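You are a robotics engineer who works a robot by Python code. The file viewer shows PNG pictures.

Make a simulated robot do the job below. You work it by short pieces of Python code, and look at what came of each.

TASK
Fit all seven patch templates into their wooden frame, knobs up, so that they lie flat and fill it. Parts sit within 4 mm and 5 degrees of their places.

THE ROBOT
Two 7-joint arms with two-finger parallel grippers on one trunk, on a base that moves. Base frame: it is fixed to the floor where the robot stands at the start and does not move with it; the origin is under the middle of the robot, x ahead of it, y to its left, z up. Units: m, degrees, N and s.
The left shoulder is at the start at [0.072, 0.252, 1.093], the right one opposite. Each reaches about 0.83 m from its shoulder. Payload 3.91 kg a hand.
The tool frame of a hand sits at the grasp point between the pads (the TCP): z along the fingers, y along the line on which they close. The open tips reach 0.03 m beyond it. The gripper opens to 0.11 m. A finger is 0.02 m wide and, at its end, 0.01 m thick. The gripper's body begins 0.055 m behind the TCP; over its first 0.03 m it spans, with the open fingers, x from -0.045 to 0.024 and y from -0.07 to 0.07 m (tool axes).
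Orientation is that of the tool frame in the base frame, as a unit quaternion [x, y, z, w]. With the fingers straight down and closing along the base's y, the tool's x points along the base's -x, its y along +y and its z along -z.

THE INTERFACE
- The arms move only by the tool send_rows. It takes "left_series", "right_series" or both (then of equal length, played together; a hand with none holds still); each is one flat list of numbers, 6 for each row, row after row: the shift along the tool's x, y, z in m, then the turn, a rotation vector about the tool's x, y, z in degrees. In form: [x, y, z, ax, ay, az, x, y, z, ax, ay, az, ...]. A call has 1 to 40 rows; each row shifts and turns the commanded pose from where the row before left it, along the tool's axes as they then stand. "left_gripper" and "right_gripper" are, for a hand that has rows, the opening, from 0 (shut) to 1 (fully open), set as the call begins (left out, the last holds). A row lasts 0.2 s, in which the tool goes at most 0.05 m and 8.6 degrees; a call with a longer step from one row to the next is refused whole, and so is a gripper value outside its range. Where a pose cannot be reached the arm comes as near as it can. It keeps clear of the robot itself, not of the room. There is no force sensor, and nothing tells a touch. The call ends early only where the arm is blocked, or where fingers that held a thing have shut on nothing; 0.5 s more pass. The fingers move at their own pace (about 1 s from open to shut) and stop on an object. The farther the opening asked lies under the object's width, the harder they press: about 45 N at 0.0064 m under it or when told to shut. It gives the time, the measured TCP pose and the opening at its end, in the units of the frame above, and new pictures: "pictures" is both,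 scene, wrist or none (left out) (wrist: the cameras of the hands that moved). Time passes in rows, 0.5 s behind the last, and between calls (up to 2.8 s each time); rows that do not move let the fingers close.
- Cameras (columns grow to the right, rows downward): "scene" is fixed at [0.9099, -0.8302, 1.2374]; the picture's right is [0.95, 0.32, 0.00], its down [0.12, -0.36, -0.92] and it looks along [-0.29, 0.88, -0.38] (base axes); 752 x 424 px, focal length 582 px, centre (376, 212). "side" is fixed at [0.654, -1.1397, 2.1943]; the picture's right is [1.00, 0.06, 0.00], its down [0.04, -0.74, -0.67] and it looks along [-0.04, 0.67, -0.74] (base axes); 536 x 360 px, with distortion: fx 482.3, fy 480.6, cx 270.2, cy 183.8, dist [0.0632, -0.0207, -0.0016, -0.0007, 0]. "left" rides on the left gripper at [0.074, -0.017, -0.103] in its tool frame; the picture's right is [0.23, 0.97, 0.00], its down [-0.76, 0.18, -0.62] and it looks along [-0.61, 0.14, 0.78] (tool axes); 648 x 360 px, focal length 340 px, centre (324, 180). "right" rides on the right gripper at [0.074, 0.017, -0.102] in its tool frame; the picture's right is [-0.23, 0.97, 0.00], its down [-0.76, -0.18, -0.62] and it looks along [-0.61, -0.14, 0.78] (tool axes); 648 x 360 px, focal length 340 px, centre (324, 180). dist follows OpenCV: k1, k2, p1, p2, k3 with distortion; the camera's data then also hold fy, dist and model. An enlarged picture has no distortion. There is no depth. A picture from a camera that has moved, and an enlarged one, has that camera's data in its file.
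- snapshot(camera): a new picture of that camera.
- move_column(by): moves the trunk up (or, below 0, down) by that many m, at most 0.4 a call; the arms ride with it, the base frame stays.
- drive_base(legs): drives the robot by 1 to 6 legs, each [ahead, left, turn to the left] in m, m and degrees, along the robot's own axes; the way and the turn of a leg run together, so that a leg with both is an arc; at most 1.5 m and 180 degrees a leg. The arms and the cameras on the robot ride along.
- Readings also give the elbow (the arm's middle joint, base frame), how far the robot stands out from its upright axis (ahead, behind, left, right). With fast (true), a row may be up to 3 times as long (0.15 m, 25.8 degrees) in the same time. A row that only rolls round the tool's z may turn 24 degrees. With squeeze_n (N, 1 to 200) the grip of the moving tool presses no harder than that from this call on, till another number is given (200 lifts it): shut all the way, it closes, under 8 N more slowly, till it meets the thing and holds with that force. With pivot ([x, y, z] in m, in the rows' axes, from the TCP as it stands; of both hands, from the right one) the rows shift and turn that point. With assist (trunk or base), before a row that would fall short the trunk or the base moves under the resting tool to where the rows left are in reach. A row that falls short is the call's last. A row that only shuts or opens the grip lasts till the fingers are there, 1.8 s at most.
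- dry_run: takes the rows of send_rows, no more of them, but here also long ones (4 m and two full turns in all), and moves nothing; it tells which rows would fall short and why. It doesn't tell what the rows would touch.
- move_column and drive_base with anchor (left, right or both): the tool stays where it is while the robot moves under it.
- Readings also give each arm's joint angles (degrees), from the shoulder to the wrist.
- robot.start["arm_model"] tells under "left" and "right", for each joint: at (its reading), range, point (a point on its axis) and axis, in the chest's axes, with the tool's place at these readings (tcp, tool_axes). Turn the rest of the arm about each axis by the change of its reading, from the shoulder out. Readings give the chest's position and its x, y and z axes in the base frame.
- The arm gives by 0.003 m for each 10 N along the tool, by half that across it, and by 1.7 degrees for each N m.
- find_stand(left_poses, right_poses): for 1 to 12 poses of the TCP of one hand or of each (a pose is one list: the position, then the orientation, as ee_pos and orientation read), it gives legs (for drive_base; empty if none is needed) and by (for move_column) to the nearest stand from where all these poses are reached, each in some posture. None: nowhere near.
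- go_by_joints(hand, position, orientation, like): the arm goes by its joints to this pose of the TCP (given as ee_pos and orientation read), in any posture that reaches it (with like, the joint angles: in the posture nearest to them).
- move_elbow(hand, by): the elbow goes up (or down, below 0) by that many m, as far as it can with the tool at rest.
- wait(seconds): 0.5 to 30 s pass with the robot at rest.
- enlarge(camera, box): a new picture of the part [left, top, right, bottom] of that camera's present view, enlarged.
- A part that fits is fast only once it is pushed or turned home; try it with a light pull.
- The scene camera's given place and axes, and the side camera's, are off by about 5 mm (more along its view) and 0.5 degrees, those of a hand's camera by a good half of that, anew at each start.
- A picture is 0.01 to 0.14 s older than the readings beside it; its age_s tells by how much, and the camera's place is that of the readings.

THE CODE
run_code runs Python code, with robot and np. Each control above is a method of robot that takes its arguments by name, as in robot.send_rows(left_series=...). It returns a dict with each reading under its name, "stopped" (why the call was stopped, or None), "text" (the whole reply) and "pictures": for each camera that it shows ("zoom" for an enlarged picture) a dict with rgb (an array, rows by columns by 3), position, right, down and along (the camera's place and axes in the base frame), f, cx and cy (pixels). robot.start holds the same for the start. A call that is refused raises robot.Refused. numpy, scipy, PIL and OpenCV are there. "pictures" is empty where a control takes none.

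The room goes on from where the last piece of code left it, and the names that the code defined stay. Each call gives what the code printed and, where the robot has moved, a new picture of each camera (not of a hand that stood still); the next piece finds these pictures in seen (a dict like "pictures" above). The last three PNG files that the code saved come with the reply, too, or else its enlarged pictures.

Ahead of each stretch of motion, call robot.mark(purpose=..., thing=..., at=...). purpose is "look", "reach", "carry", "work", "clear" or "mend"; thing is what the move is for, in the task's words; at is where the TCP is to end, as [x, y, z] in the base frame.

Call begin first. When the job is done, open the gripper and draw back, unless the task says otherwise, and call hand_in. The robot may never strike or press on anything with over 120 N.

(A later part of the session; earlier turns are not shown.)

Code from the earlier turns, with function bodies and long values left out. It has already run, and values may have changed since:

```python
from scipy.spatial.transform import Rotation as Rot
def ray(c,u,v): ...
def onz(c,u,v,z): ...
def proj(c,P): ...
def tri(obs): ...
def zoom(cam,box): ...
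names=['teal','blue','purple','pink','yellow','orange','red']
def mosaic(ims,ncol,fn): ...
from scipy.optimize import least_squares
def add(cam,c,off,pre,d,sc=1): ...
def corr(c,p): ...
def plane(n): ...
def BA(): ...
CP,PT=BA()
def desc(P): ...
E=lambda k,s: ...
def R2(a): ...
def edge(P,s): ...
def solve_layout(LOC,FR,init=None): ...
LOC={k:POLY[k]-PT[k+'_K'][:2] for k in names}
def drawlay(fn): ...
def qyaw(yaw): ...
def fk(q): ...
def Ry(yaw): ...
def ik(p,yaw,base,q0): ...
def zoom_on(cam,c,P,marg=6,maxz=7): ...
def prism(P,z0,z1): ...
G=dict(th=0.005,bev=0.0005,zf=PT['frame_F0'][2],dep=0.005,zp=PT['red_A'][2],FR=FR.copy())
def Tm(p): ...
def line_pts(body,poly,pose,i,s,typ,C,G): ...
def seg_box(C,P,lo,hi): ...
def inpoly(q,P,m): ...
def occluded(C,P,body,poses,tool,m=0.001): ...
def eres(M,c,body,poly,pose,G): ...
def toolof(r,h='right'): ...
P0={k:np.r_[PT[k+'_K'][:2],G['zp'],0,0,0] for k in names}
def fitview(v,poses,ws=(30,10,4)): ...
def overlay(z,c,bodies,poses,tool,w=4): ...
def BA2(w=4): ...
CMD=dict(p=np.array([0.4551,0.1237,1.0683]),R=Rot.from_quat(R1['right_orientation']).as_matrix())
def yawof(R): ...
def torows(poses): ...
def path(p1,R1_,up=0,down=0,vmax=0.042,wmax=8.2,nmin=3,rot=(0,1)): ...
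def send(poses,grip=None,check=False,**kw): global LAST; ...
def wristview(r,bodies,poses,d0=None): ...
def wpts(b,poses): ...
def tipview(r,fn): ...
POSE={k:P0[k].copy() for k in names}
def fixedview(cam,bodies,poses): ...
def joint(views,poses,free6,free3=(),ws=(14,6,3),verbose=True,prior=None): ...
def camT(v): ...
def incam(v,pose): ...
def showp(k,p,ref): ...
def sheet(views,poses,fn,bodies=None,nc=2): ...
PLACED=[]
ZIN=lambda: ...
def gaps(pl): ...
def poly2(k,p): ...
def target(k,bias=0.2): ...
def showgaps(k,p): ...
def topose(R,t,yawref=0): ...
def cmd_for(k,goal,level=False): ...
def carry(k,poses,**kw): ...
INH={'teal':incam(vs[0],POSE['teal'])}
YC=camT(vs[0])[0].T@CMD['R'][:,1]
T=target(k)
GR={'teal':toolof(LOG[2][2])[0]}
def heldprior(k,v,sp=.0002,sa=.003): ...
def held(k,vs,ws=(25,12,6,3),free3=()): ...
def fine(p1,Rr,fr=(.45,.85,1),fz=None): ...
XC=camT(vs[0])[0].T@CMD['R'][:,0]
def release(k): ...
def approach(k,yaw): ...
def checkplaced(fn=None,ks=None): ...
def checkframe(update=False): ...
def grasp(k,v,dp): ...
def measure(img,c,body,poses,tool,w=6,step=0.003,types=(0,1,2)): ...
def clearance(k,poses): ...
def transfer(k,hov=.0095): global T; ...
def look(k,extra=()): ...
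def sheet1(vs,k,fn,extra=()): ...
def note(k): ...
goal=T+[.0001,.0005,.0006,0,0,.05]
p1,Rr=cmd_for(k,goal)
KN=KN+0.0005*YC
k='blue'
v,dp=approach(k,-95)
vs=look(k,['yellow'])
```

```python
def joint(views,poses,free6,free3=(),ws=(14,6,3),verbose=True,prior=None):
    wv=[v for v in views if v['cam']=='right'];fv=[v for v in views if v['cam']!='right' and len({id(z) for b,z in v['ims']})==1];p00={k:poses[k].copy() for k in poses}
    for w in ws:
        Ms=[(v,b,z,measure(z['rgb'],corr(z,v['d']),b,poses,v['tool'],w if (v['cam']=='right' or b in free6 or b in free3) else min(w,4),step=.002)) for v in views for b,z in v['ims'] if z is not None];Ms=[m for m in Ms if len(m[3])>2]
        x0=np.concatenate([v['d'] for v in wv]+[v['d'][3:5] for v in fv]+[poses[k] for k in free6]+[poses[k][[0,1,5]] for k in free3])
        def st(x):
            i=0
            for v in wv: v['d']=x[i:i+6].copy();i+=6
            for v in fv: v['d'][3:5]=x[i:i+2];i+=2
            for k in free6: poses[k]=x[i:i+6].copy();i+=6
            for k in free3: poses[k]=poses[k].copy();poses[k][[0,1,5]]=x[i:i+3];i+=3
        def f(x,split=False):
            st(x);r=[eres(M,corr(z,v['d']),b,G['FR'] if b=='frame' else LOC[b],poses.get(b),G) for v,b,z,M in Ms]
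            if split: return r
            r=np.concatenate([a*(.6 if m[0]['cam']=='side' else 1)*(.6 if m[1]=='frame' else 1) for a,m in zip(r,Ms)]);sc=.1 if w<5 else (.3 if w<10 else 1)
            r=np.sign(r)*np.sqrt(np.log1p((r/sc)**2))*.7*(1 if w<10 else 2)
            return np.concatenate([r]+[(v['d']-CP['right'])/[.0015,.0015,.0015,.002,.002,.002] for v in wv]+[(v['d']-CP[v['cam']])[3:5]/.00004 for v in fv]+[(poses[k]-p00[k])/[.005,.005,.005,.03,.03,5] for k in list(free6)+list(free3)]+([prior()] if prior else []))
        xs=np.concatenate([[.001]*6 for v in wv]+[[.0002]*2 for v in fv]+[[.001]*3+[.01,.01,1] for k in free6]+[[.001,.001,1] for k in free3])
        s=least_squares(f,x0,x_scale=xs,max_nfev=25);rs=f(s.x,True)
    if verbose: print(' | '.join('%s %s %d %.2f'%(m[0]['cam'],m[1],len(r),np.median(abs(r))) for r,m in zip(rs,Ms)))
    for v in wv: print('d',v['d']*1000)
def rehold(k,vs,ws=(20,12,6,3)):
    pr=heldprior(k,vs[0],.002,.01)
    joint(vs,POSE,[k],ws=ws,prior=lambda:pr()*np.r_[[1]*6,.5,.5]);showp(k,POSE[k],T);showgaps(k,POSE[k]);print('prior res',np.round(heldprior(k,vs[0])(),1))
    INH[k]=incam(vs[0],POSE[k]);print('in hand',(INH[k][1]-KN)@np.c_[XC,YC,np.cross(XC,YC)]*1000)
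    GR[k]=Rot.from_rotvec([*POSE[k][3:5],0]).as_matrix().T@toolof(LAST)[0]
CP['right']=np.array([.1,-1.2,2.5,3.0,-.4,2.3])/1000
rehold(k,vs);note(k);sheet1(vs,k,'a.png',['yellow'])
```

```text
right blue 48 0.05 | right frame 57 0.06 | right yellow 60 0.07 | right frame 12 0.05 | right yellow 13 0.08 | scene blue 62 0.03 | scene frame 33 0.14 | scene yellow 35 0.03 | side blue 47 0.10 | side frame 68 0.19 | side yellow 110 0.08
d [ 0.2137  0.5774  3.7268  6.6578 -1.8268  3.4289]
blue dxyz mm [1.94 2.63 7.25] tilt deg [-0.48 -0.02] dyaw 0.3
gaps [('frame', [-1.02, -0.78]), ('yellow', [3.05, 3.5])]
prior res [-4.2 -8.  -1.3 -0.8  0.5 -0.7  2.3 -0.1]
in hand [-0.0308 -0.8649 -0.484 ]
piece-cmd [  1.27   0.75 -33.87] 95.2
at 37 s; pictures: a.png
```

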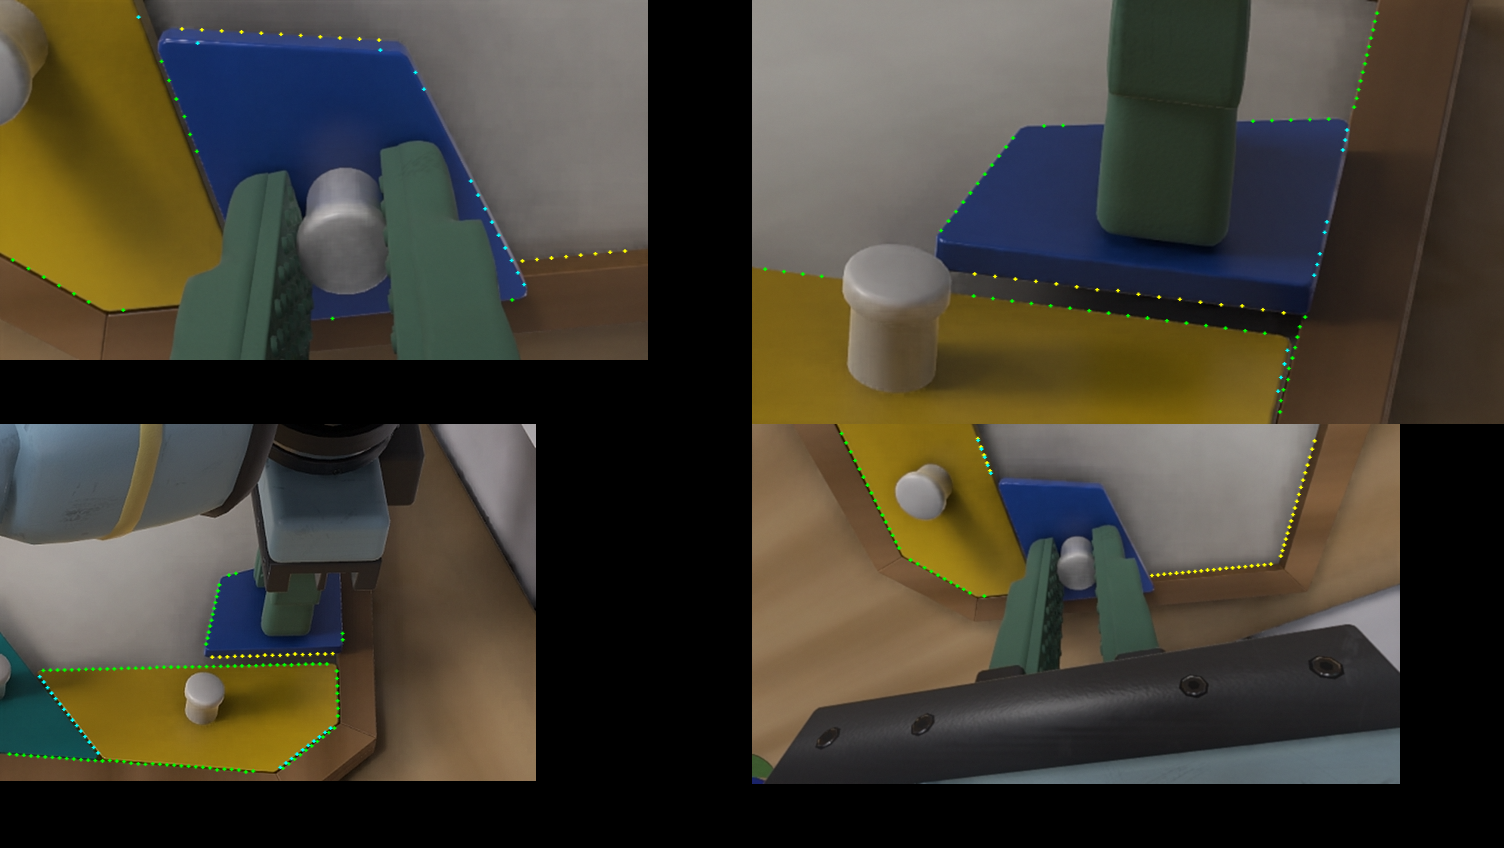

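```python
def lower(k,goal,F):
    p1,Rr=cmd_for(k,goal);p0,R0=CMD['p'],CMD['R'];rv=Rot.from_matrix(R0.T@Rr).as_rotvec();print('move',(p1-p0)*1000)
    return carry(k,[(p0+(p1-p0)*f[:3],R0@Rot.from_rotvec(rv*f[3]).as_matrix()) for f in np.array(F,float)])
lower(k,T+[0,.0001,.0004,0,0,0],[(.8,.2,0,.6),(1,.5,.2,1),(1,.85,.62,1),(1,1,.92,1),(1,1,1,1)])
vs=look(k,['yellow']);held(k,vs,(12,6,3));note(k);sheet1(vs,k,'a.png',['yellow'])
```

```text
move [-1.947  -2.5275 -6.8514]
rows 5 stopped None cmd [ 0.8569 -0.1416  0.8267] 4.27 read-cmd [-0.7 -0.3 -0.8] cam-cmd [-0.6  0.7 -0.6] rot [ 0.23  0.01 -0.14] w 0.0152 q [107.2, 66.5, -84.2, 67.4, -92.3, 82.2, -150.3] chest [0.1445, 0.0746, 1.1008] elbow [0.5867, -0.2869, 1.0607]
right blue 45 0.04 | right frame 59 0.06 | right yellow 59 0.08 | right frame 12 0.05 | right yellow 9 0.12 | scene blue 36 0.02 | scene frame 59 0.10 | scene yellow 37 0.06 | side blue 22 0.09 | side frame 71 0.14 | side yellow 110 0.03
d [-0.3308  1.2152  3.1528  6.4331 -0.8289  3.0867]
blue dxyz mm [-0.62 -0.01  1.23] tilt deg [0.08 0.1 ] dyaw -0.11
gaps [('frame', [1.61, 1.44]), ('yellow', [0.91, 0.92])]
prior res [-0.4 -0.1  0.2  0.2  0.5  0.2 -0.1 -0.2]
piece-cmd [  0.65   0.64 -33.04] 95.09
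at 38 s; pictures: scene, right, side, a.png
```

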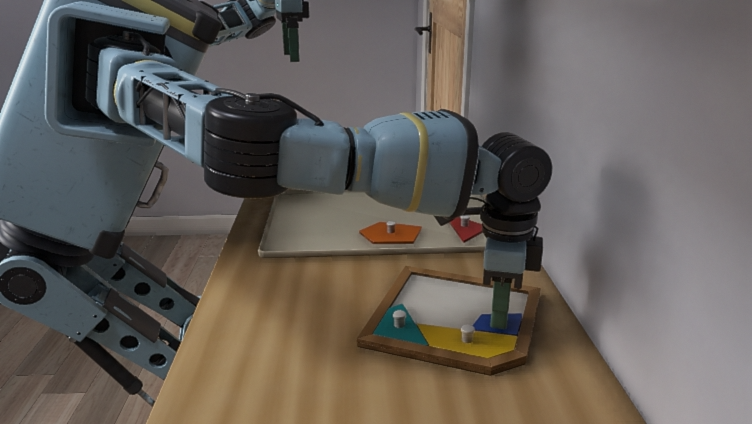

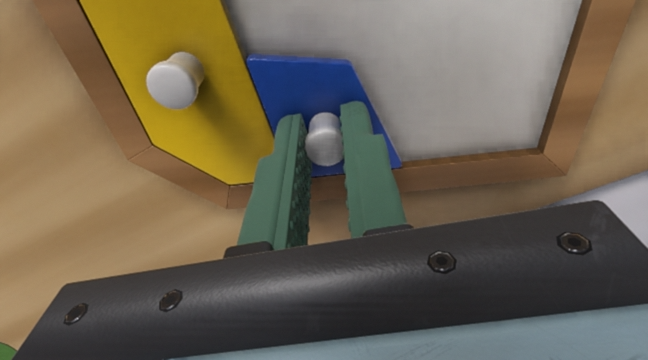

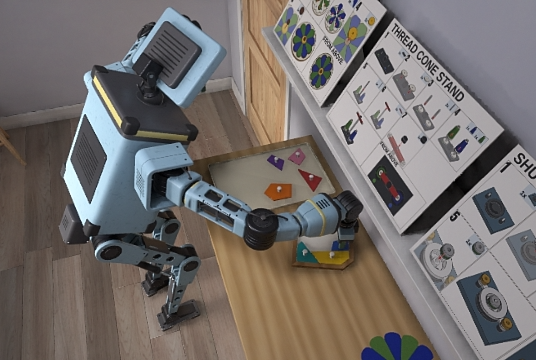

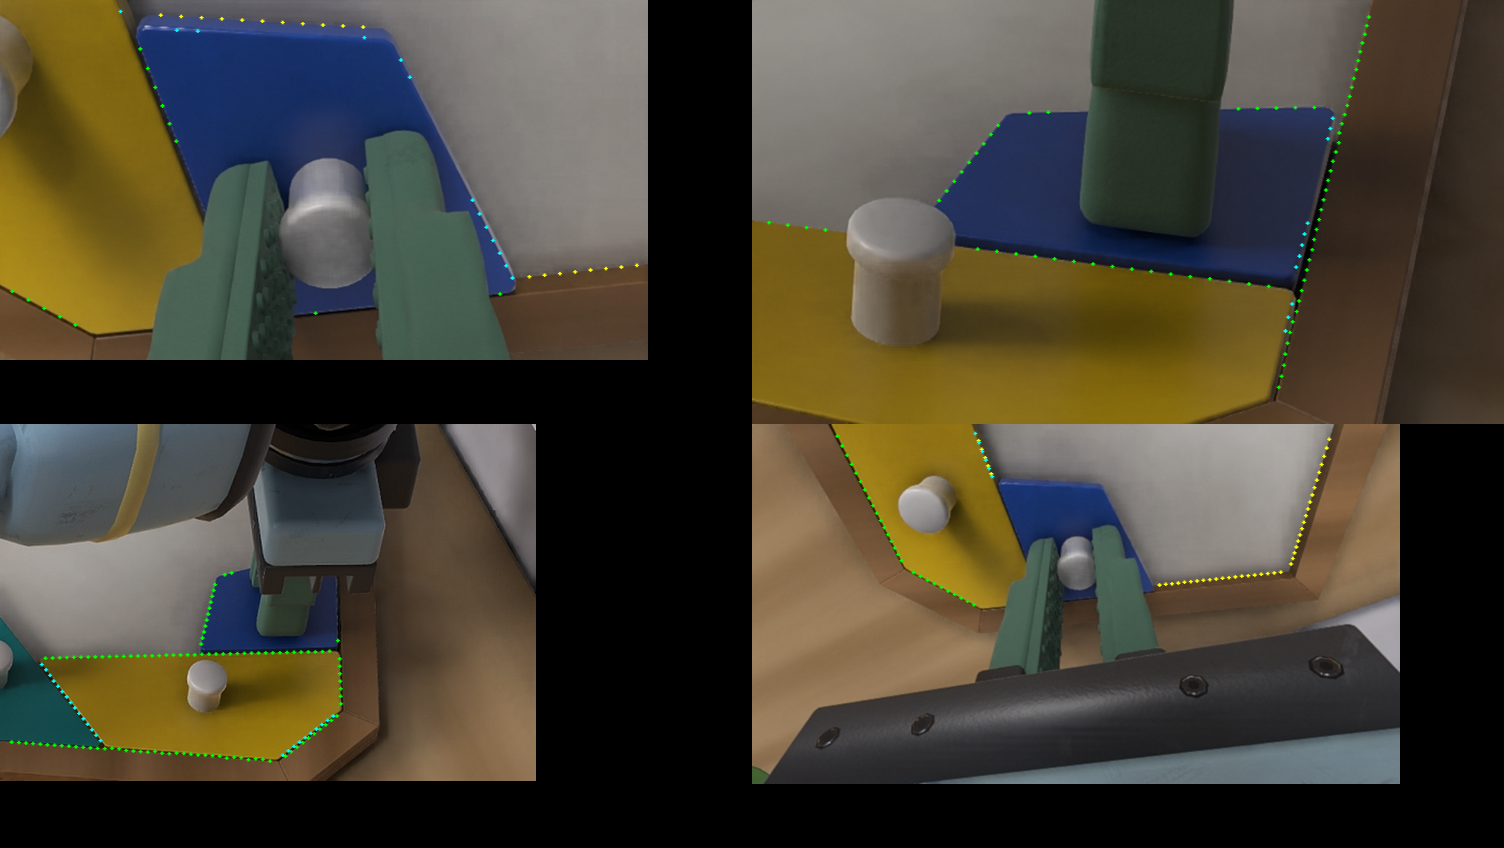

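```python
lower(k,T+[.0001,-.0001,0,0,0,0],[(.7,.7,.6,.7),(1,1,1,1)])
vs=look(k,['yellow']);held(k,vs,(8,5,3));note(k)
assert abs(POSE[k][2]-T[2])<.0009 and np.linalg.norm(POSE[k][:2]-T[:2])<.0008
KN=KN-0.0005*YC;OFFT=np.array([.0003,.0025,0])
release('blue');k='purple';v,dp=approach(k,45);checkplaced('b.png');sheet([v],POSE,'a.png',[k,'pink'])
```

```text
move [ 0.7208 -0.091  -1.2343]
rows 2 stopped None cmd [ 0.8577 -0.1417  0.8254] 4.38 read-cmd [ 1.5 -0.9  0.8] cam-cmd [ 0.1  0.3 -0.3] rot [ 0.22  0.12 -0.25] w 0.0152 q [107.1, 66.2, -84.1, 66.9, -92.2, 82.1, -150.6] chest [0.1445, 0.0746, 1.1008] elbow [0.5903, -0.2897, 1.06]
right blue 50 0.02 | right frame 59 0.04 | right yellow 71 0.08 | right frame 12 0.04 | right yellow 22 0.08 | scene blue 34 0.03 | scene frame 59 0.13 | scene yellow 24 0.10 | side blue 21 0.11 | side frame 71 0.14 | side yellow 97 0.03
d [-0.0879  1.1617  3.1257  5.9437 -2.5929  3.0007]
blue dxyz mm [ 0.68 -0.47  0.17] tilt deg [0.05 0.2 ] dyaw -0.08
gaps [('frame', [0.28, 0.14]), ('yellow', [0.32, 0.36])]
prior res [-0.5 -0.3  0.2  0.7  0.6  0.3 -0.4 -0.4]
piece-cmd [  1.23   0.27 -32.87] 95.0
Traceback (most recent call last):
  File "code30", line 3, in <module>
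    assert abs(POSE[k][2]-T[2])<.0009 and np.linalg.norm(POSE[k][:2]-T[:2])<.0008
           ^^^^^^^^^^^^^^^^^^^^^^^^^^^^^^^^^^^^^^^^^^^^^^^^^^^^^^^^^^^^^^^^^^^^^^
AssertionError
at 39 s; pictures: scene, side, 202_zoom.png, 203_zoom.png, 204_zoom.png
```

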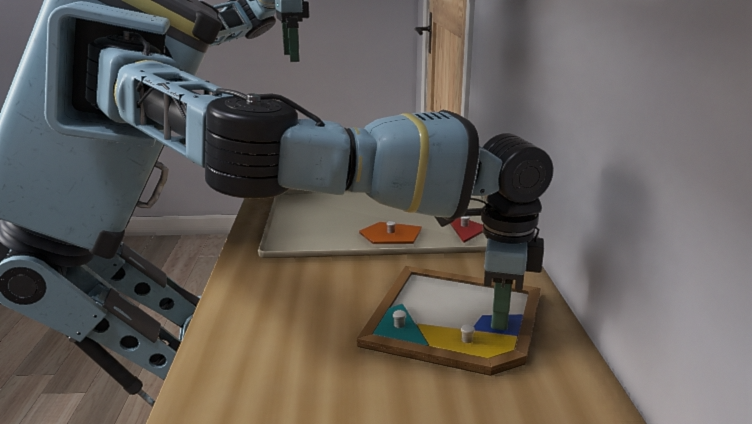

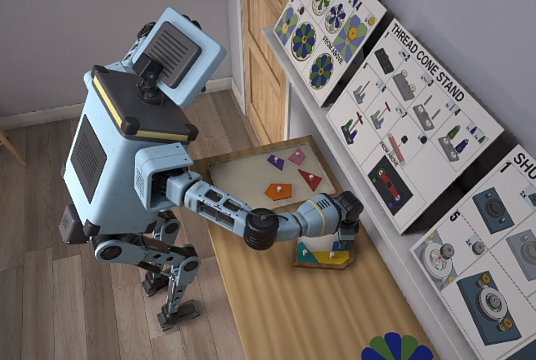

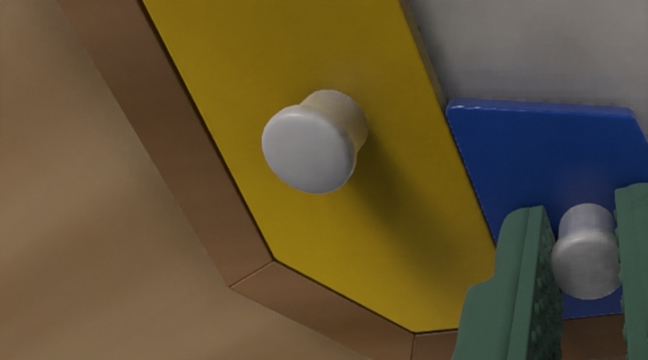

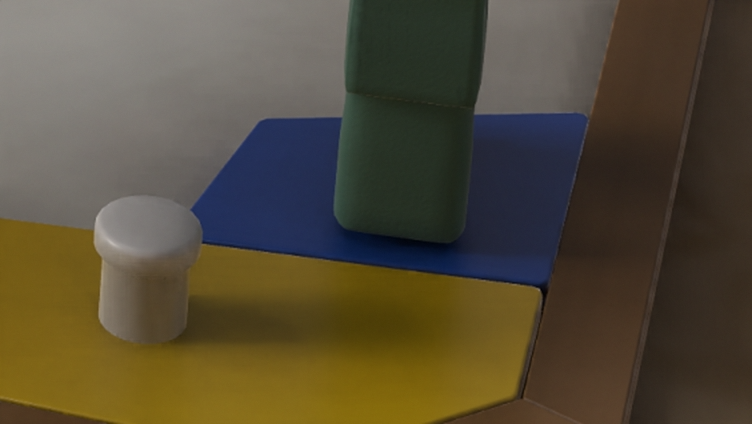

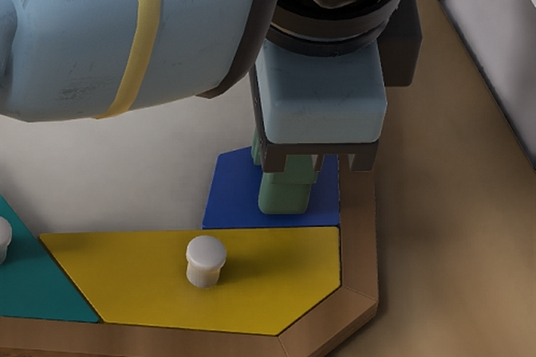

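```python
KN=KN-0.0005*YC;OFFT=np.array([.0003,.0025,0])
release('blue');k='purple';v,dp=approach(k,45);checkplaced('b.png');sheet([v],POSE,'a.png',[k,'pink'])
```

```text
rows 1 stopped None cmd [ 0.8577 -0.1417  0.8254] 4.38 read-cmd [ 1.4 -0.7  0.7] cam-cmd [ 0.   0.2 -0.1] rot [-0.34 -0.13 -0.25] w 0.0345 q [107.2, 66.2, -84.3, 67.1, -92.7, 82.2, -150.2] chest [0.1445, 0.0746, 1.1008] elbow [0.5903, -0.2897, 1.06]
rows 15 stopped None cmd [0.6118 0.2649 0.848 ] 45.0 read-cmd [1.3 0.  0. ] cam-cmd [1.  1.2 1. ] rot [ 0.02  0.26 -0.18] w 0.0345 q [112.5, 23.5, -88.0, 86.7, -96.9, 88.4, -128.7] chest [0.1445, 0.0746, 1.1007] elbow [0.6149, -0.0429, 1.0505]
right purple 71 0.09 | right pink 15 0.02 | right orange 13 0.03 | right red 132 0.03
d [-0.2165 -0.013   3.3314  2.3636 -2.8196  0.9504]
to grasp [ -0.9532   0.4287 -26.9475]
scene teal 85 0.02 | scene yellow 84 0.05 | scene blue 48 0.05 | scene frame 60 0.11 | side teal 85 0.04 | side yellow 110 0.08 | side blue 63 0.05 | side frame 89 0.27
teal dxyz mm [-0.52 -0.45  0.  ] tilt deg [0. 0.] dyaw 0.05
gaps [('frame', [0.59, 0.6]), ('frame', [0.51, 0.62]), ('yellow', [1.47, 1.07])]
yellow dxyz mm [-0.48 -0.21  0.  ] tilt deg [0. 0.] dyaw -0.36
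gaps [('frame', [0.77, 0.57]), ('frame', [1.26, 0.93]), ('frame', [1.54, 1.31]), ('teal', [1.47, 1.07]), ('blue', [0.21, 0.46])]
blue dxyz mm [ 0.67 -0.85  0.  ] tilt deg [0. 0.] dyaw -0.08
gaps [('frame', [0.29, 0.33]), ('yellow', [0.21, 0.46])]
at 43 s; pictures: scene, right, side, b.png, a.png
```

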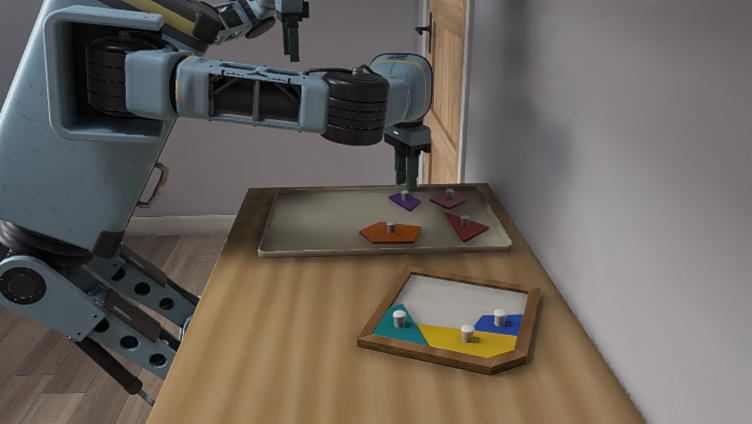

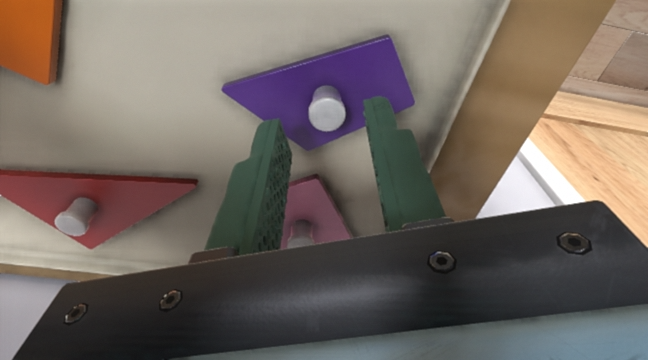

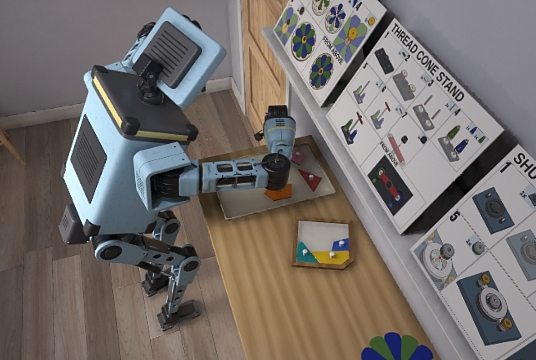

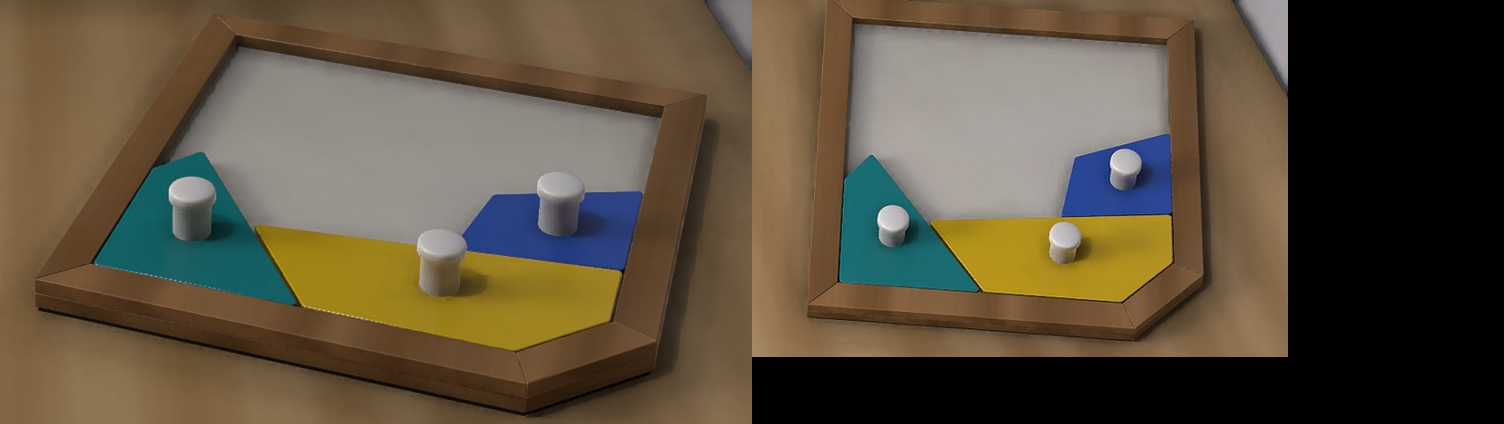

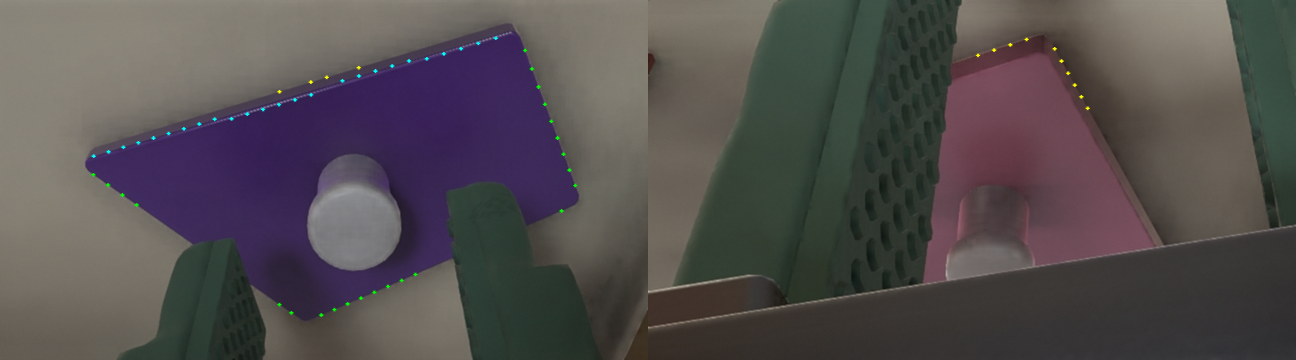

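```python
def grasp(k,v,dp):
    send(fine(CMD['p']+dp,CMD['R'],fr=(.4,.9,1,1),fz=(.2,.6,.9,1)))
    r=send([(CMD['p'],CMD['R'])],grip=0)
    vs=[wristview(r,[k]+[n for n in names if n not in PLACED and n!=k],POSE),fixedview('scene',[k],POSE)]
    joint(vs,POSE,[],[k],ws=(20,12,6,3));showp(k,POSE[k],P0[k]);INH[k]=incam(vs[0],POSE[k]);GR[k]=toolof(r)[0];print('in hand',(INH[k][1]-KN)@np.c_[XC,YC,np.cross(XC,YC)]*1000)
    return vs
vs=grasp(k,v,dp);assert .013<LAST['right_width']<.018
OFFF=np.array([.0012,.001,.0003])
transfer(k);vs=look(k,['blue']);rehold(k,vs,(25,12,6,3));note(k);sheet1(vs,k,'a.png',['blue'])
```

```text
rows 4 stopped None cmd [0.6109 0.2653 0.8211] 45.0 read-cmd [ 2.5 -0.  -1.1] cam-cmd [ 1.4 -0.3  1.2] rot [ 0.17  0.19 -0.18] w 0.0345 q [110.1, 23.2, -89.3, 85.8, -98.9, 85.9, -129.0] chest [0.1445, 0.0746, 1.1007] elbow [0.6168, -0.0405, 1.0369]
rows 1 stopped None cmd [0.6109 0.2653 0.8211] 45.0 read-cmd [ 2.4  0.1 -1.2] cam-cmd [ 1.3 -0.2  1.2] rot [ 0.17  0.19 -0.18] w 0.0155 q [110.1, 23.2, -89.3, 85.8, -99.0, 85.9, -129.0] chest [0.1445, 0.0746, 1.1007] elbow [0.6168, -0.0405, 1.0369]
right purple 81 0.03 | right orange 17 0.05 | right red 70 0.02 | scene purple 75 0.03
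d [ 0.9136 -0.4486  4.6448  3.6047 -1.9216  3.5237]
purple dxyz mm [ 0.21 -0.16  0.  ] tilt deg [0. 0.] dyaw -0.03
in hand [-0.1236  0.0939 -1.069 ]
target purple off nominal [ 0.23 -0.76 -0.05] least gap of all 0.21
gaps [('frame', [0.76, 0.75]), ('frame', [1.92, 1.65]), ('blue', [1.24, 1.02])]
comp [-0.2405 -0.7565  0.3366]
clearance (np.float64(0.016150507444306385), 'blue')
rows 16 stopped None cmd [ 0.8614 -0.0799  0.8341] -15.47 read-cmd [-0.8 -1.   0.6] cam-cmd [-1.4 -1.4  1.2] rot [ 0.08 -0.24 -0.15] w 0.0155 q [108.4, 59.5, -83.0, 65.8, -94.3, 84.4, -125.2] chest [0.1445, 0.0746, 1.1005] elbow [0.6045, -0.2501, 1.0536]
right purple 85 0.03 | right blue 39 0.06 | right blue 3 0.13 | scene purple 51 0.02 | scene frame 51 0.05 | scene blue 30 0.06 | side purple 44 0.13 | side frame 16 0.04 | side blue 63 0.10
d [ 2.5845 -0.7473  4.3959  4.4485 -1.9264  2.7799]
purple dxyz mm [-1.09  2.   10.02] tilt deg [-0.06 -0.1 ] dyaw 0.02
gaps [('frame', [1.9, 1.91]), ('frame', [-0.05, -0.31]), ('blue', [3.5, 3.26])]
prior res [ 0.3  0.9 -3.5  0.5  0.5 -0.1  1.2  1.1]
in hand [ 0.1614  0.2152 -1.7307]
piece-cmd [  1.05   0.91 -31.71] 314.99
at 49 s; pictures: scene, right, side, a.png
```

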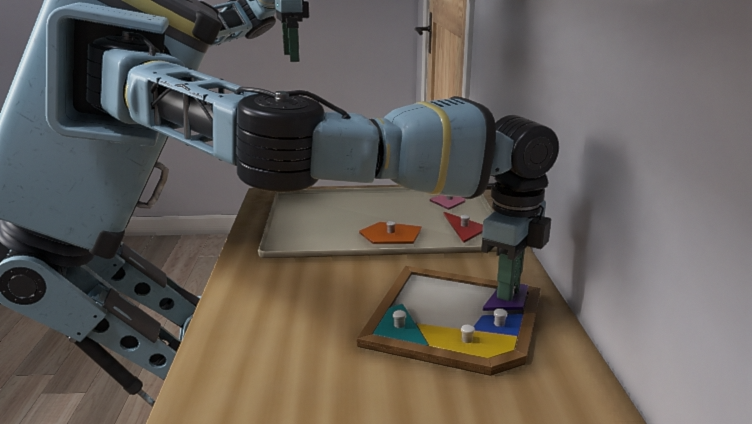

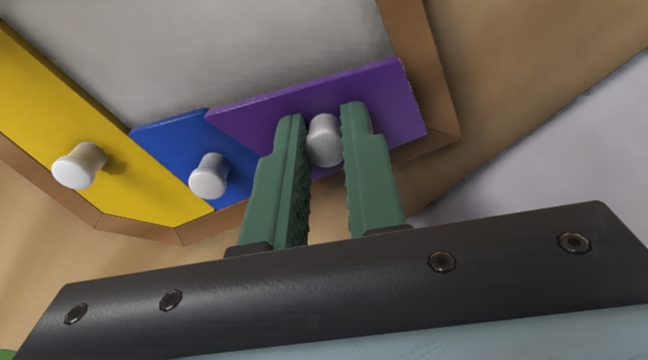

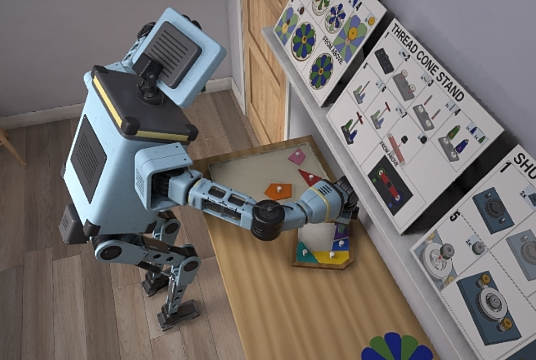

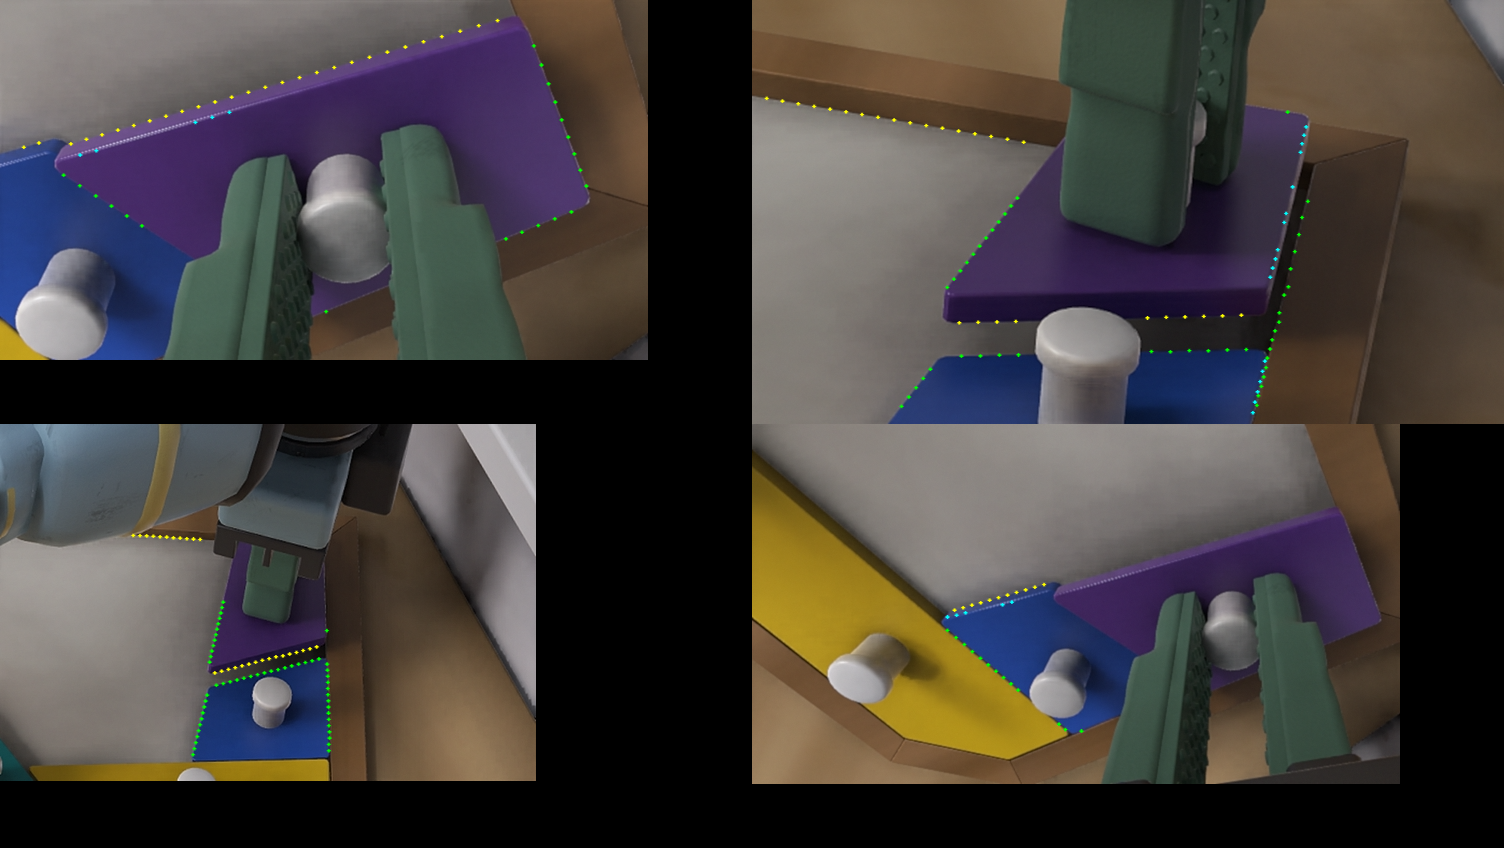

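```python
lower(k,T+[-.0002,.0004,.0003,0,0,0],[(.3,.7,.15,.6),(.6,1,.45,1),(.85,1,.76,1),(1,1,.94,1),(1,1,1,1)])
vs=look(k,['blue','yellow']);held(k,vs,(12,6,3));note(k);sheet1(vs,k,'a.png',['blue'])
```

```text
move [ 0.8874 -1.5952 -9.7177]
rows 5 stopped None cmd [ 0.8623 -0.0815  0.8244] -15.49 read-cmd [-0.4 -0.2  0.7] cam-cmd [ 0.8  0.2 -0.1] rot [ 0.08 -0.24 -0.14] w 0.0155 q [107.4, 59.1, -83.1, 65.0, -94.3, 83.3, -125.7] chest [0.1445, 0.0746, 1.1006] elbow [0.6047, -0.2504, 1.0524]
right purple 97 0.02 | right blue 40 0.05 | right yellow 63 0.02 | right blue 4 0.03 | scene purple 31 0.02 | scene frame 74 0.04 | scene blue 40 0.05 | side purple 20 0.02 | side frame 8 0.13 | side blue 63 0.14 | side yellow 70 0.08
d [ 0.8306 -1.1164  2.6643  4.565  -4.3234  2.0321]
purple dxyz mm [-0.31  0.81  0.09] tilt deg [-0.05 -0.12] dyaw 0.01
gaps [('frame', [1.09, 1.09]), ('frame', [1.11, 0.85]), ('blue', [2.11, 1.88])]
prior res [-0.5  0.1  0.3 -0.1  0.8  0.2  0.1 -0.2]
piece-cmd [  0.95   1.32 -31.93] 315.0
at 50 s; pictures: scene, right, side, a.png
```

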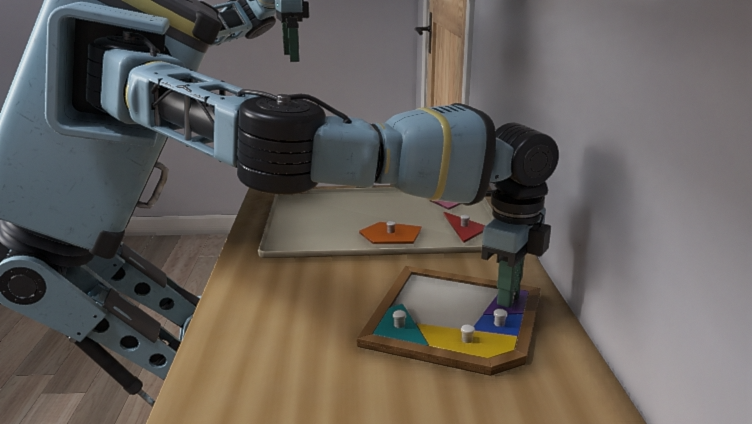

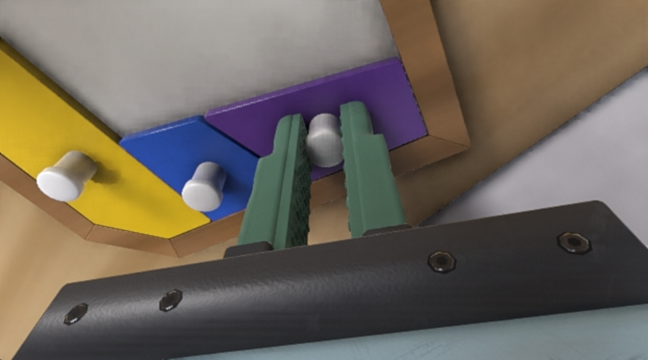

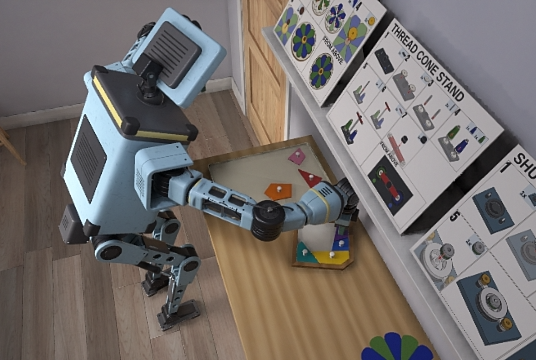

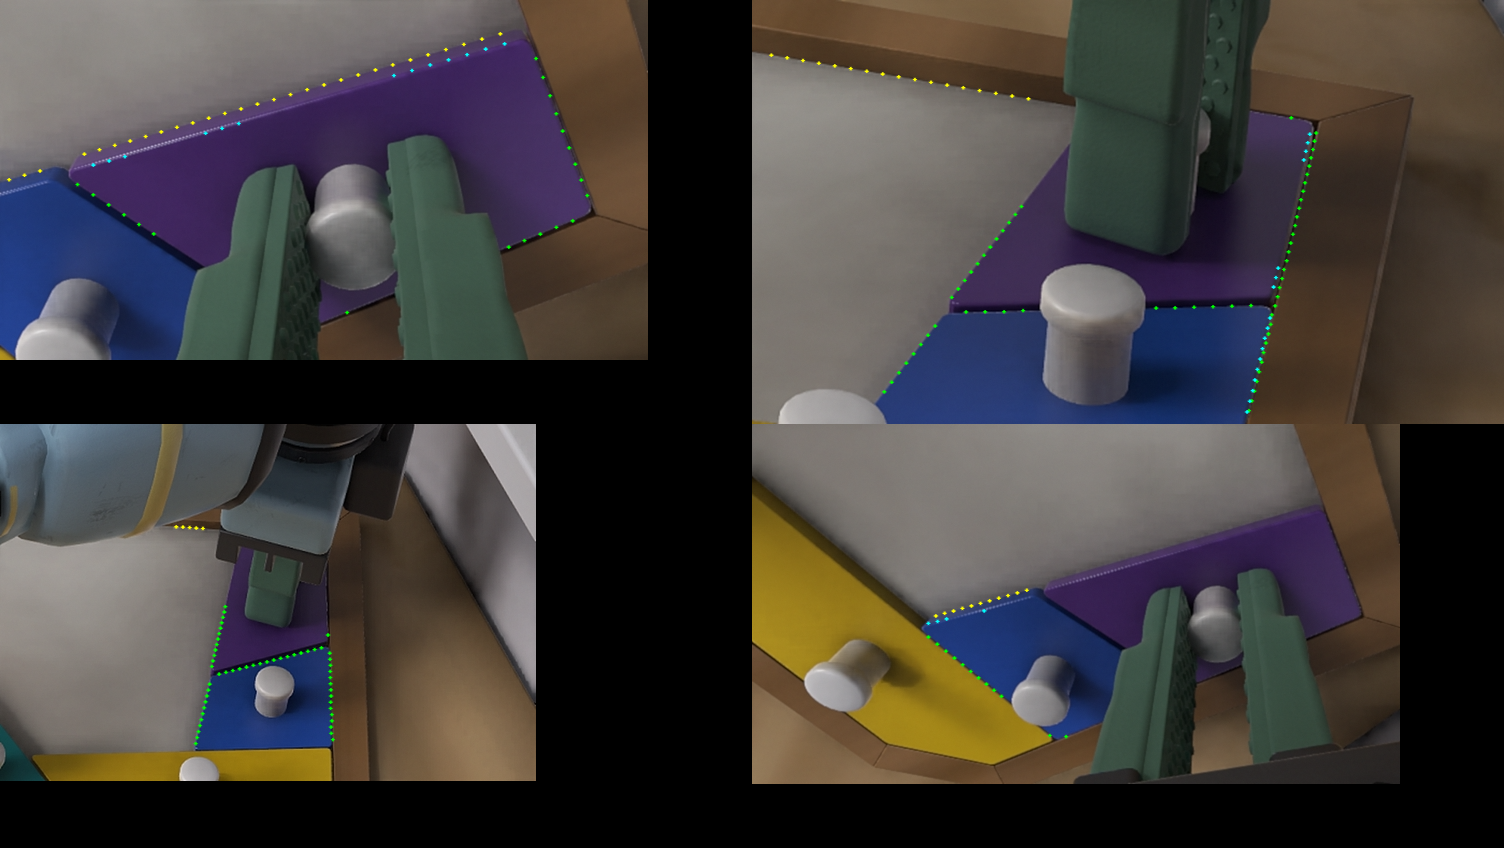

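```python
def path(p1,R1_,up=0,down=0,vmax=0.042,wmax=8.2,nmin=3,rot=(0,1)):
    p0,R0=CMD['p'],CMD['R'];p1=np.array(p1,float);u=np.linspace(0,1,600)[:,None];ez=np.array([0,0,1.])
    from scipy.special import comb
    cp=[p0,p0+ez*up*.7,p0+ez*up,p1+ez*down,p1+ez*down*.7,p1]
    C=sum(comb(5,i)*u**i*(1-u)**(5-i)*cp[i] for i in range(6))
    h=10*u**3-15*u**4+6*u**5;C=C-BOW*4*h*(1-h)*np.array([.931,.365,0])
    rv=Rot.from_matrix(R0.T@R1_).as_rotvec();ang=np.degrees(np.linalg.norm(rv))
    ds=np.linalg.norm(np.diff(C,axis=0),axis=1)+1e-12;s=np.r_[0,np.cumsum(ds)];fr=np.clip((s/s[-1]-rot[0])/(rot[1]-rot[0]),0,1)
    tau=np.r_[0,np.cumsum(np.maximum(ds/vmax,np.diff(fr)*ang/wmax))]
    n=nmin
    while True:
        wv=np.minimum(1,np.minimum(np.arange(n)+.7,n-np.arange(n)-.4)/2.5)
        if wv.sum()>=tau[-1]: break
        n+=1
    ts=np.cumsum(wv)/wv.sum()*tau[-1]
    return [(np.array([np.interp(t,tau,C[:,a]) for a in range(3)]),R0@Rot.from_rotvec(rv*np.interp(t,tau,fr)).as_matrix()) for t in ts]
BOW=0.02
carry(k,[(CMD['p']+[.0005,-.0004,0],CMD['R'])])
OFFT=np.array([.0012,.0022,0])
release('purple');k='pink';v,dp=approach(k,-92);checkplaced('b.png');sheet([v],POSE,'a.png',[k,'red'])
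```

```text
rows 1 stopped None cmd [ 0.8628 -0.0819  0.8244] -15.49 read-cmd [-0.2 -0.7 -0.1] cam-cmd [-1.  -0.2  0.7] rot [ 0.08 -0.24 -0.14] w 0.0155 q [107.4, 59.2, -83.1, 64.9, -94.3, 83.3, -125.8] chest [0.1445, 0.0746, 1.1006] elbow [0.6047, -0.2504, 1.0524]
rows 1 stopped None cmd [ 0.8628 -0.0819  0.8244] -15.49 read-cmd [-0.2 -0.8 -0.2] cam-cmd [-1.  -0.3  0.7] rot [ 0.08 -0.24 -0.14] w 0.0343 q [107.4, 59.2, -83.0, 64.9, -94.3, 83.3, -125.9] chest [0.1445, 0.0746, 1.1006] elbow [0.6047, -0.2504, 1.0524]
rows 14 stopped None cmd [0.6977 0.2998 0.848 ] -92.0 read-cmd [ 2.6 -1.9 -0.3] cam-cmd [ 1.7 -1.2 -0.2] rot [ 0.08 -0.08 -0.27] w 0.0343 q [111.8, 14.4, -84.2, 58.2, -99.0, 88.7, -11.2] chest [0.1441, 0.0743, 1.1031] elbow [0.5995, 0.0077, 1.0492]
right pink 62 0.03 | right red 13 0.04
d [-0.5538 -2.3489  1.5299  2.7772 -0.5131  2.3983]
to grasp [ -1.2056   1.0956 -25.6382]
scene teal 85 0.03 | scene yellow 84 0.05 | scene blue 48 0.05 | scene purple 73 0.02 | scene frame 79 0.09 | side teal 85 0.04 | side yellow 110 0.08 | side blue 63 0.06 | side purple 80 0.09 | side frame 52 0.06
teal dxyz mm [-0.51 -0.49  0.  ] tilt deg [0. 0.] dyaw 0.04
gaps [('frame', [0.56, 0.55]), ('frame', [0.52, 0.62]), ('yellow', [1.49, 1.11])]
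yellow dxyz mm [-0.47 -0.22  0.  ] tilt deg [0. 0.] dyaw -0.35
gaps [('frame', [0.76, 0.57]), ('frame', [1.25, 0.93]), ('frame', [1.53, 1.31]), ('teal', [1.49, 1.11]), ('blue', [0.25, 0.5])]
blue dxyz mm [ 0.68 -0.81  0.  ] tilt deg [0. 0.] dyaw -0.07
gaps [('frame', [0.28, 0.33]), ('yellow', [0.25, 0.5]), ('purple', [1.66, 1.31])]
purple dxyz mm [ 0.33 -0.26  0.  ] tilt deg [0. 0.] dyaw 0.1
gaps [('frame', [0.62, 0.76]), ('frame', [1.36, 1.18]), ('blue', [1.66, 1.31])]
at 54 s; pictures: scene, right, side, b.png, a.png
```

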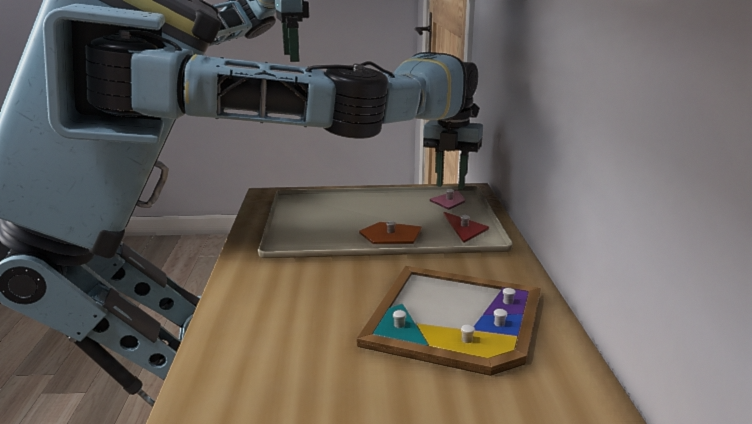

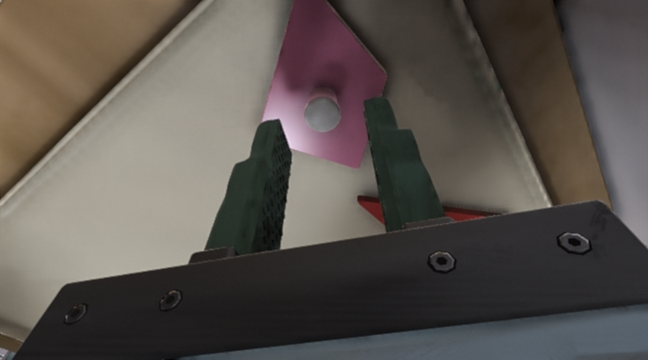

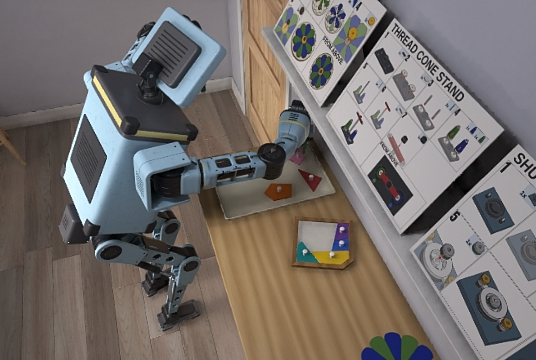

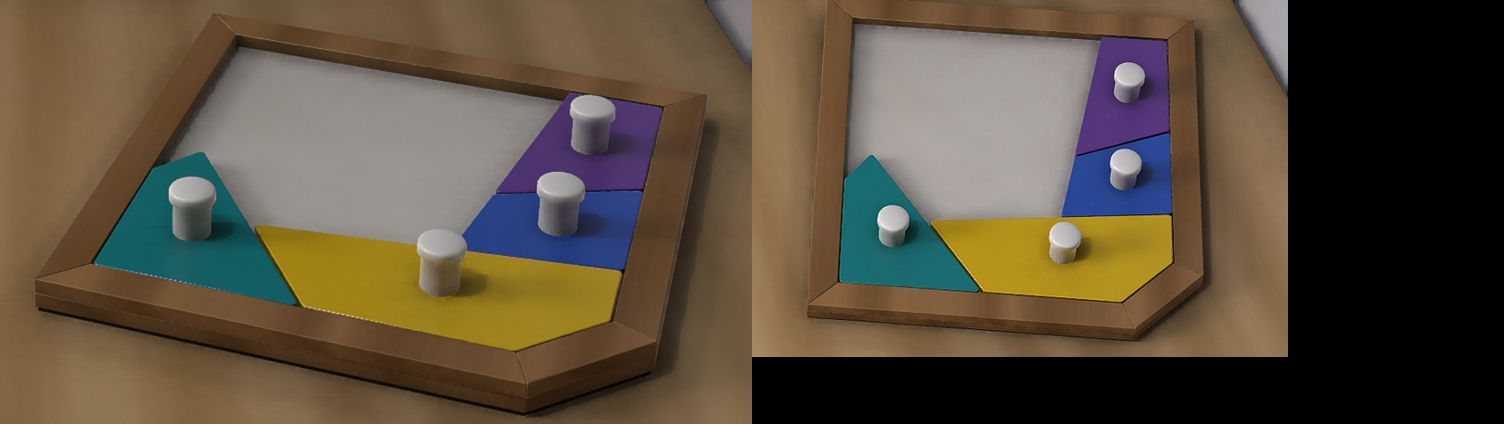

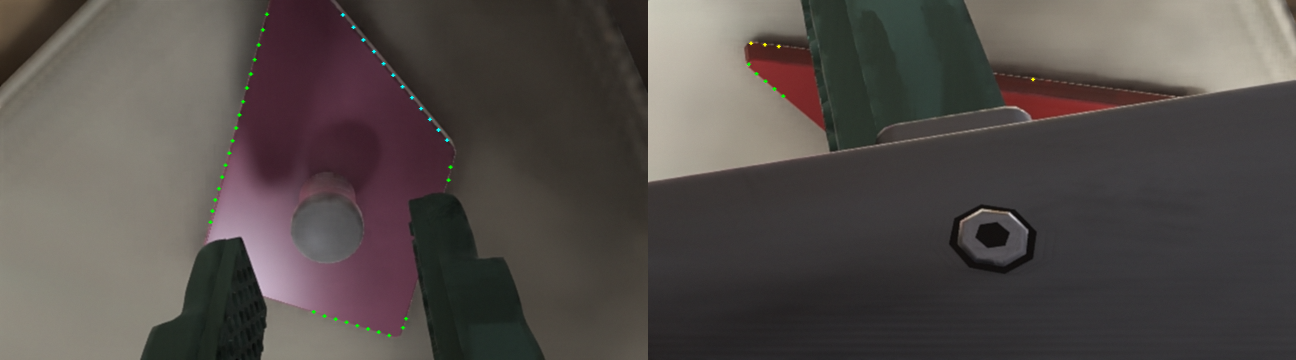

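```python
def transfer(k,hov=.009):
    global T
    T=target(k);showgaps(k,T)
    ih=(INH[k][1]-KN)@np.c_[XC,YC,np.cross(XC,YC)]
    _,Rr=cmd_for(k,T);p1=T[:3]+[0,0,hov]-OFFF-Rr@(ih+[0,0,.0336])
    ps=path(p1+[0,0,.005],Rr,up=.08,down=.06,rot=(.08,.9))+[(p1+[0,0,.0012],Rr),(p1,Rr)]
    cl=clearance(k,ps);print('clearance',cl);assert cl[0]>.008
    d=robot.dry_run(right_series=torows(ps));assert 'every row' in d['text'],d['text']
    robot.mark(purpose='carry',thing=k+' patch template',at=[float(x) for x in p1-[0,0,hov]])
    carry(k,ps);POSE[k][:3]=T[:3]+[0,0,hov]
vs=grasp(k,v,dp);assert .013<LAST['right_width']<.018
OFFF=np.array([.0011,.001,.0004])
transfer(k);vs=look(k,['purple','blue']);rehold(k,vs,(25,12,6,3));note(k);sheet1(vs,k,'a.png',['purple','blue'])
```

```text
rows 4 stopped None cmd [0.6965 0.3009 0.8224] -92.0 read-cmd [ 1.7 -0.6 -1.4] cam-cmd [-2.1 -0.5 -1.5] rot [ 0.24 -0.09 -0.11] w 0.0343 q [109.6, 13.7, -85.0, 57.2, -100.1, 86.3, -11.5] chest [0.1441, 0.0745, 1.1031] elbow [0.597, 0.0089, 1.0342]
rows 1 stopped None cmd [0.6965 0.3009 0.8224] -92.0 read-cmd [ 0.9 -0.3 -0.8] cam-cmd [ 1.7 -1.7 -1.1] rot [ 0.24 -0.09 -0.11] w 0.0152 q [109.6, 13.6, -85.0, 56.9, -100.1, 86.3, -11.7] chest [0.1441, 0.0745, 1.1031] elbow [0.596, 0.0087, 1.0369]
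right pink 50 0.04 | scene pink 67 0.07
d [-1.1985 -2.4082  0.551   3.728  -0.7768  2.9502]
pink dxyz mm [-0.82 -0.13  0.  ] tilt deg [0. 0.] dyaw -0.23
in hand [-0.7817 -0.3592 -0.3177]
target pink off nominal [ 0.37  0.17 -0.16] least gap of all 0.25
gaps [('frame', [0.7, 0.8]), ('purple', [1.0, 0.76])]
clearance (np.float64(0.016675778315591645), 'purple')
rows 20 stopped None cmd [ 0.8081 -0.0692  0.8343] 21.87 read-cmd [ 1.   0.1 -0.3] cam-cmd [ 1.5  0.1 -0.4] rot [-0.13  0.09 -0.08] w 0.0152 q [109.5, 65.7, -86.6, 82.5, -93.6, 83.2, -151.7] chest [0.1447, 0.0756, 1.1018] elbow [0.5907, -0.2811, 1.0632]
right pink 48 0.03 | right frame 17 0.03 | right purple 25 0.21 | right blue 52 0.04 | right frame 17 0.01 | right purple 25 0.24 | right blue 14 0.05 | scene pink 69 0.03 | scene frame 21 0.03 | scene purple 39 0.03 | scene blue 5 0.17 | side pink 69 0.07 | side frame 53 0.30 | side purple 37 0.11 | side blue 58 0.07
d [1.5673 0.1934 3.462  2.8276 0.1316 1.1842]
pink dxyz mm [0.31 0.45 8.39] tilt deg [ 0.09 -0.21] dyaw 0.06
gaps [('frame', [0.2, 0.36]), ('purple', [0.77, 0.6])]
prior res [ 0.7 -0.6 -2.6 -1.1  2.2  0.6  2.4 -0.5]
in hand [-0.401  -0.1237 -0.6556]
piece-cmd [  2.27   1.41 -33.49] 91.83
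at 61 s; pictures: scene, right, side, a.png
```

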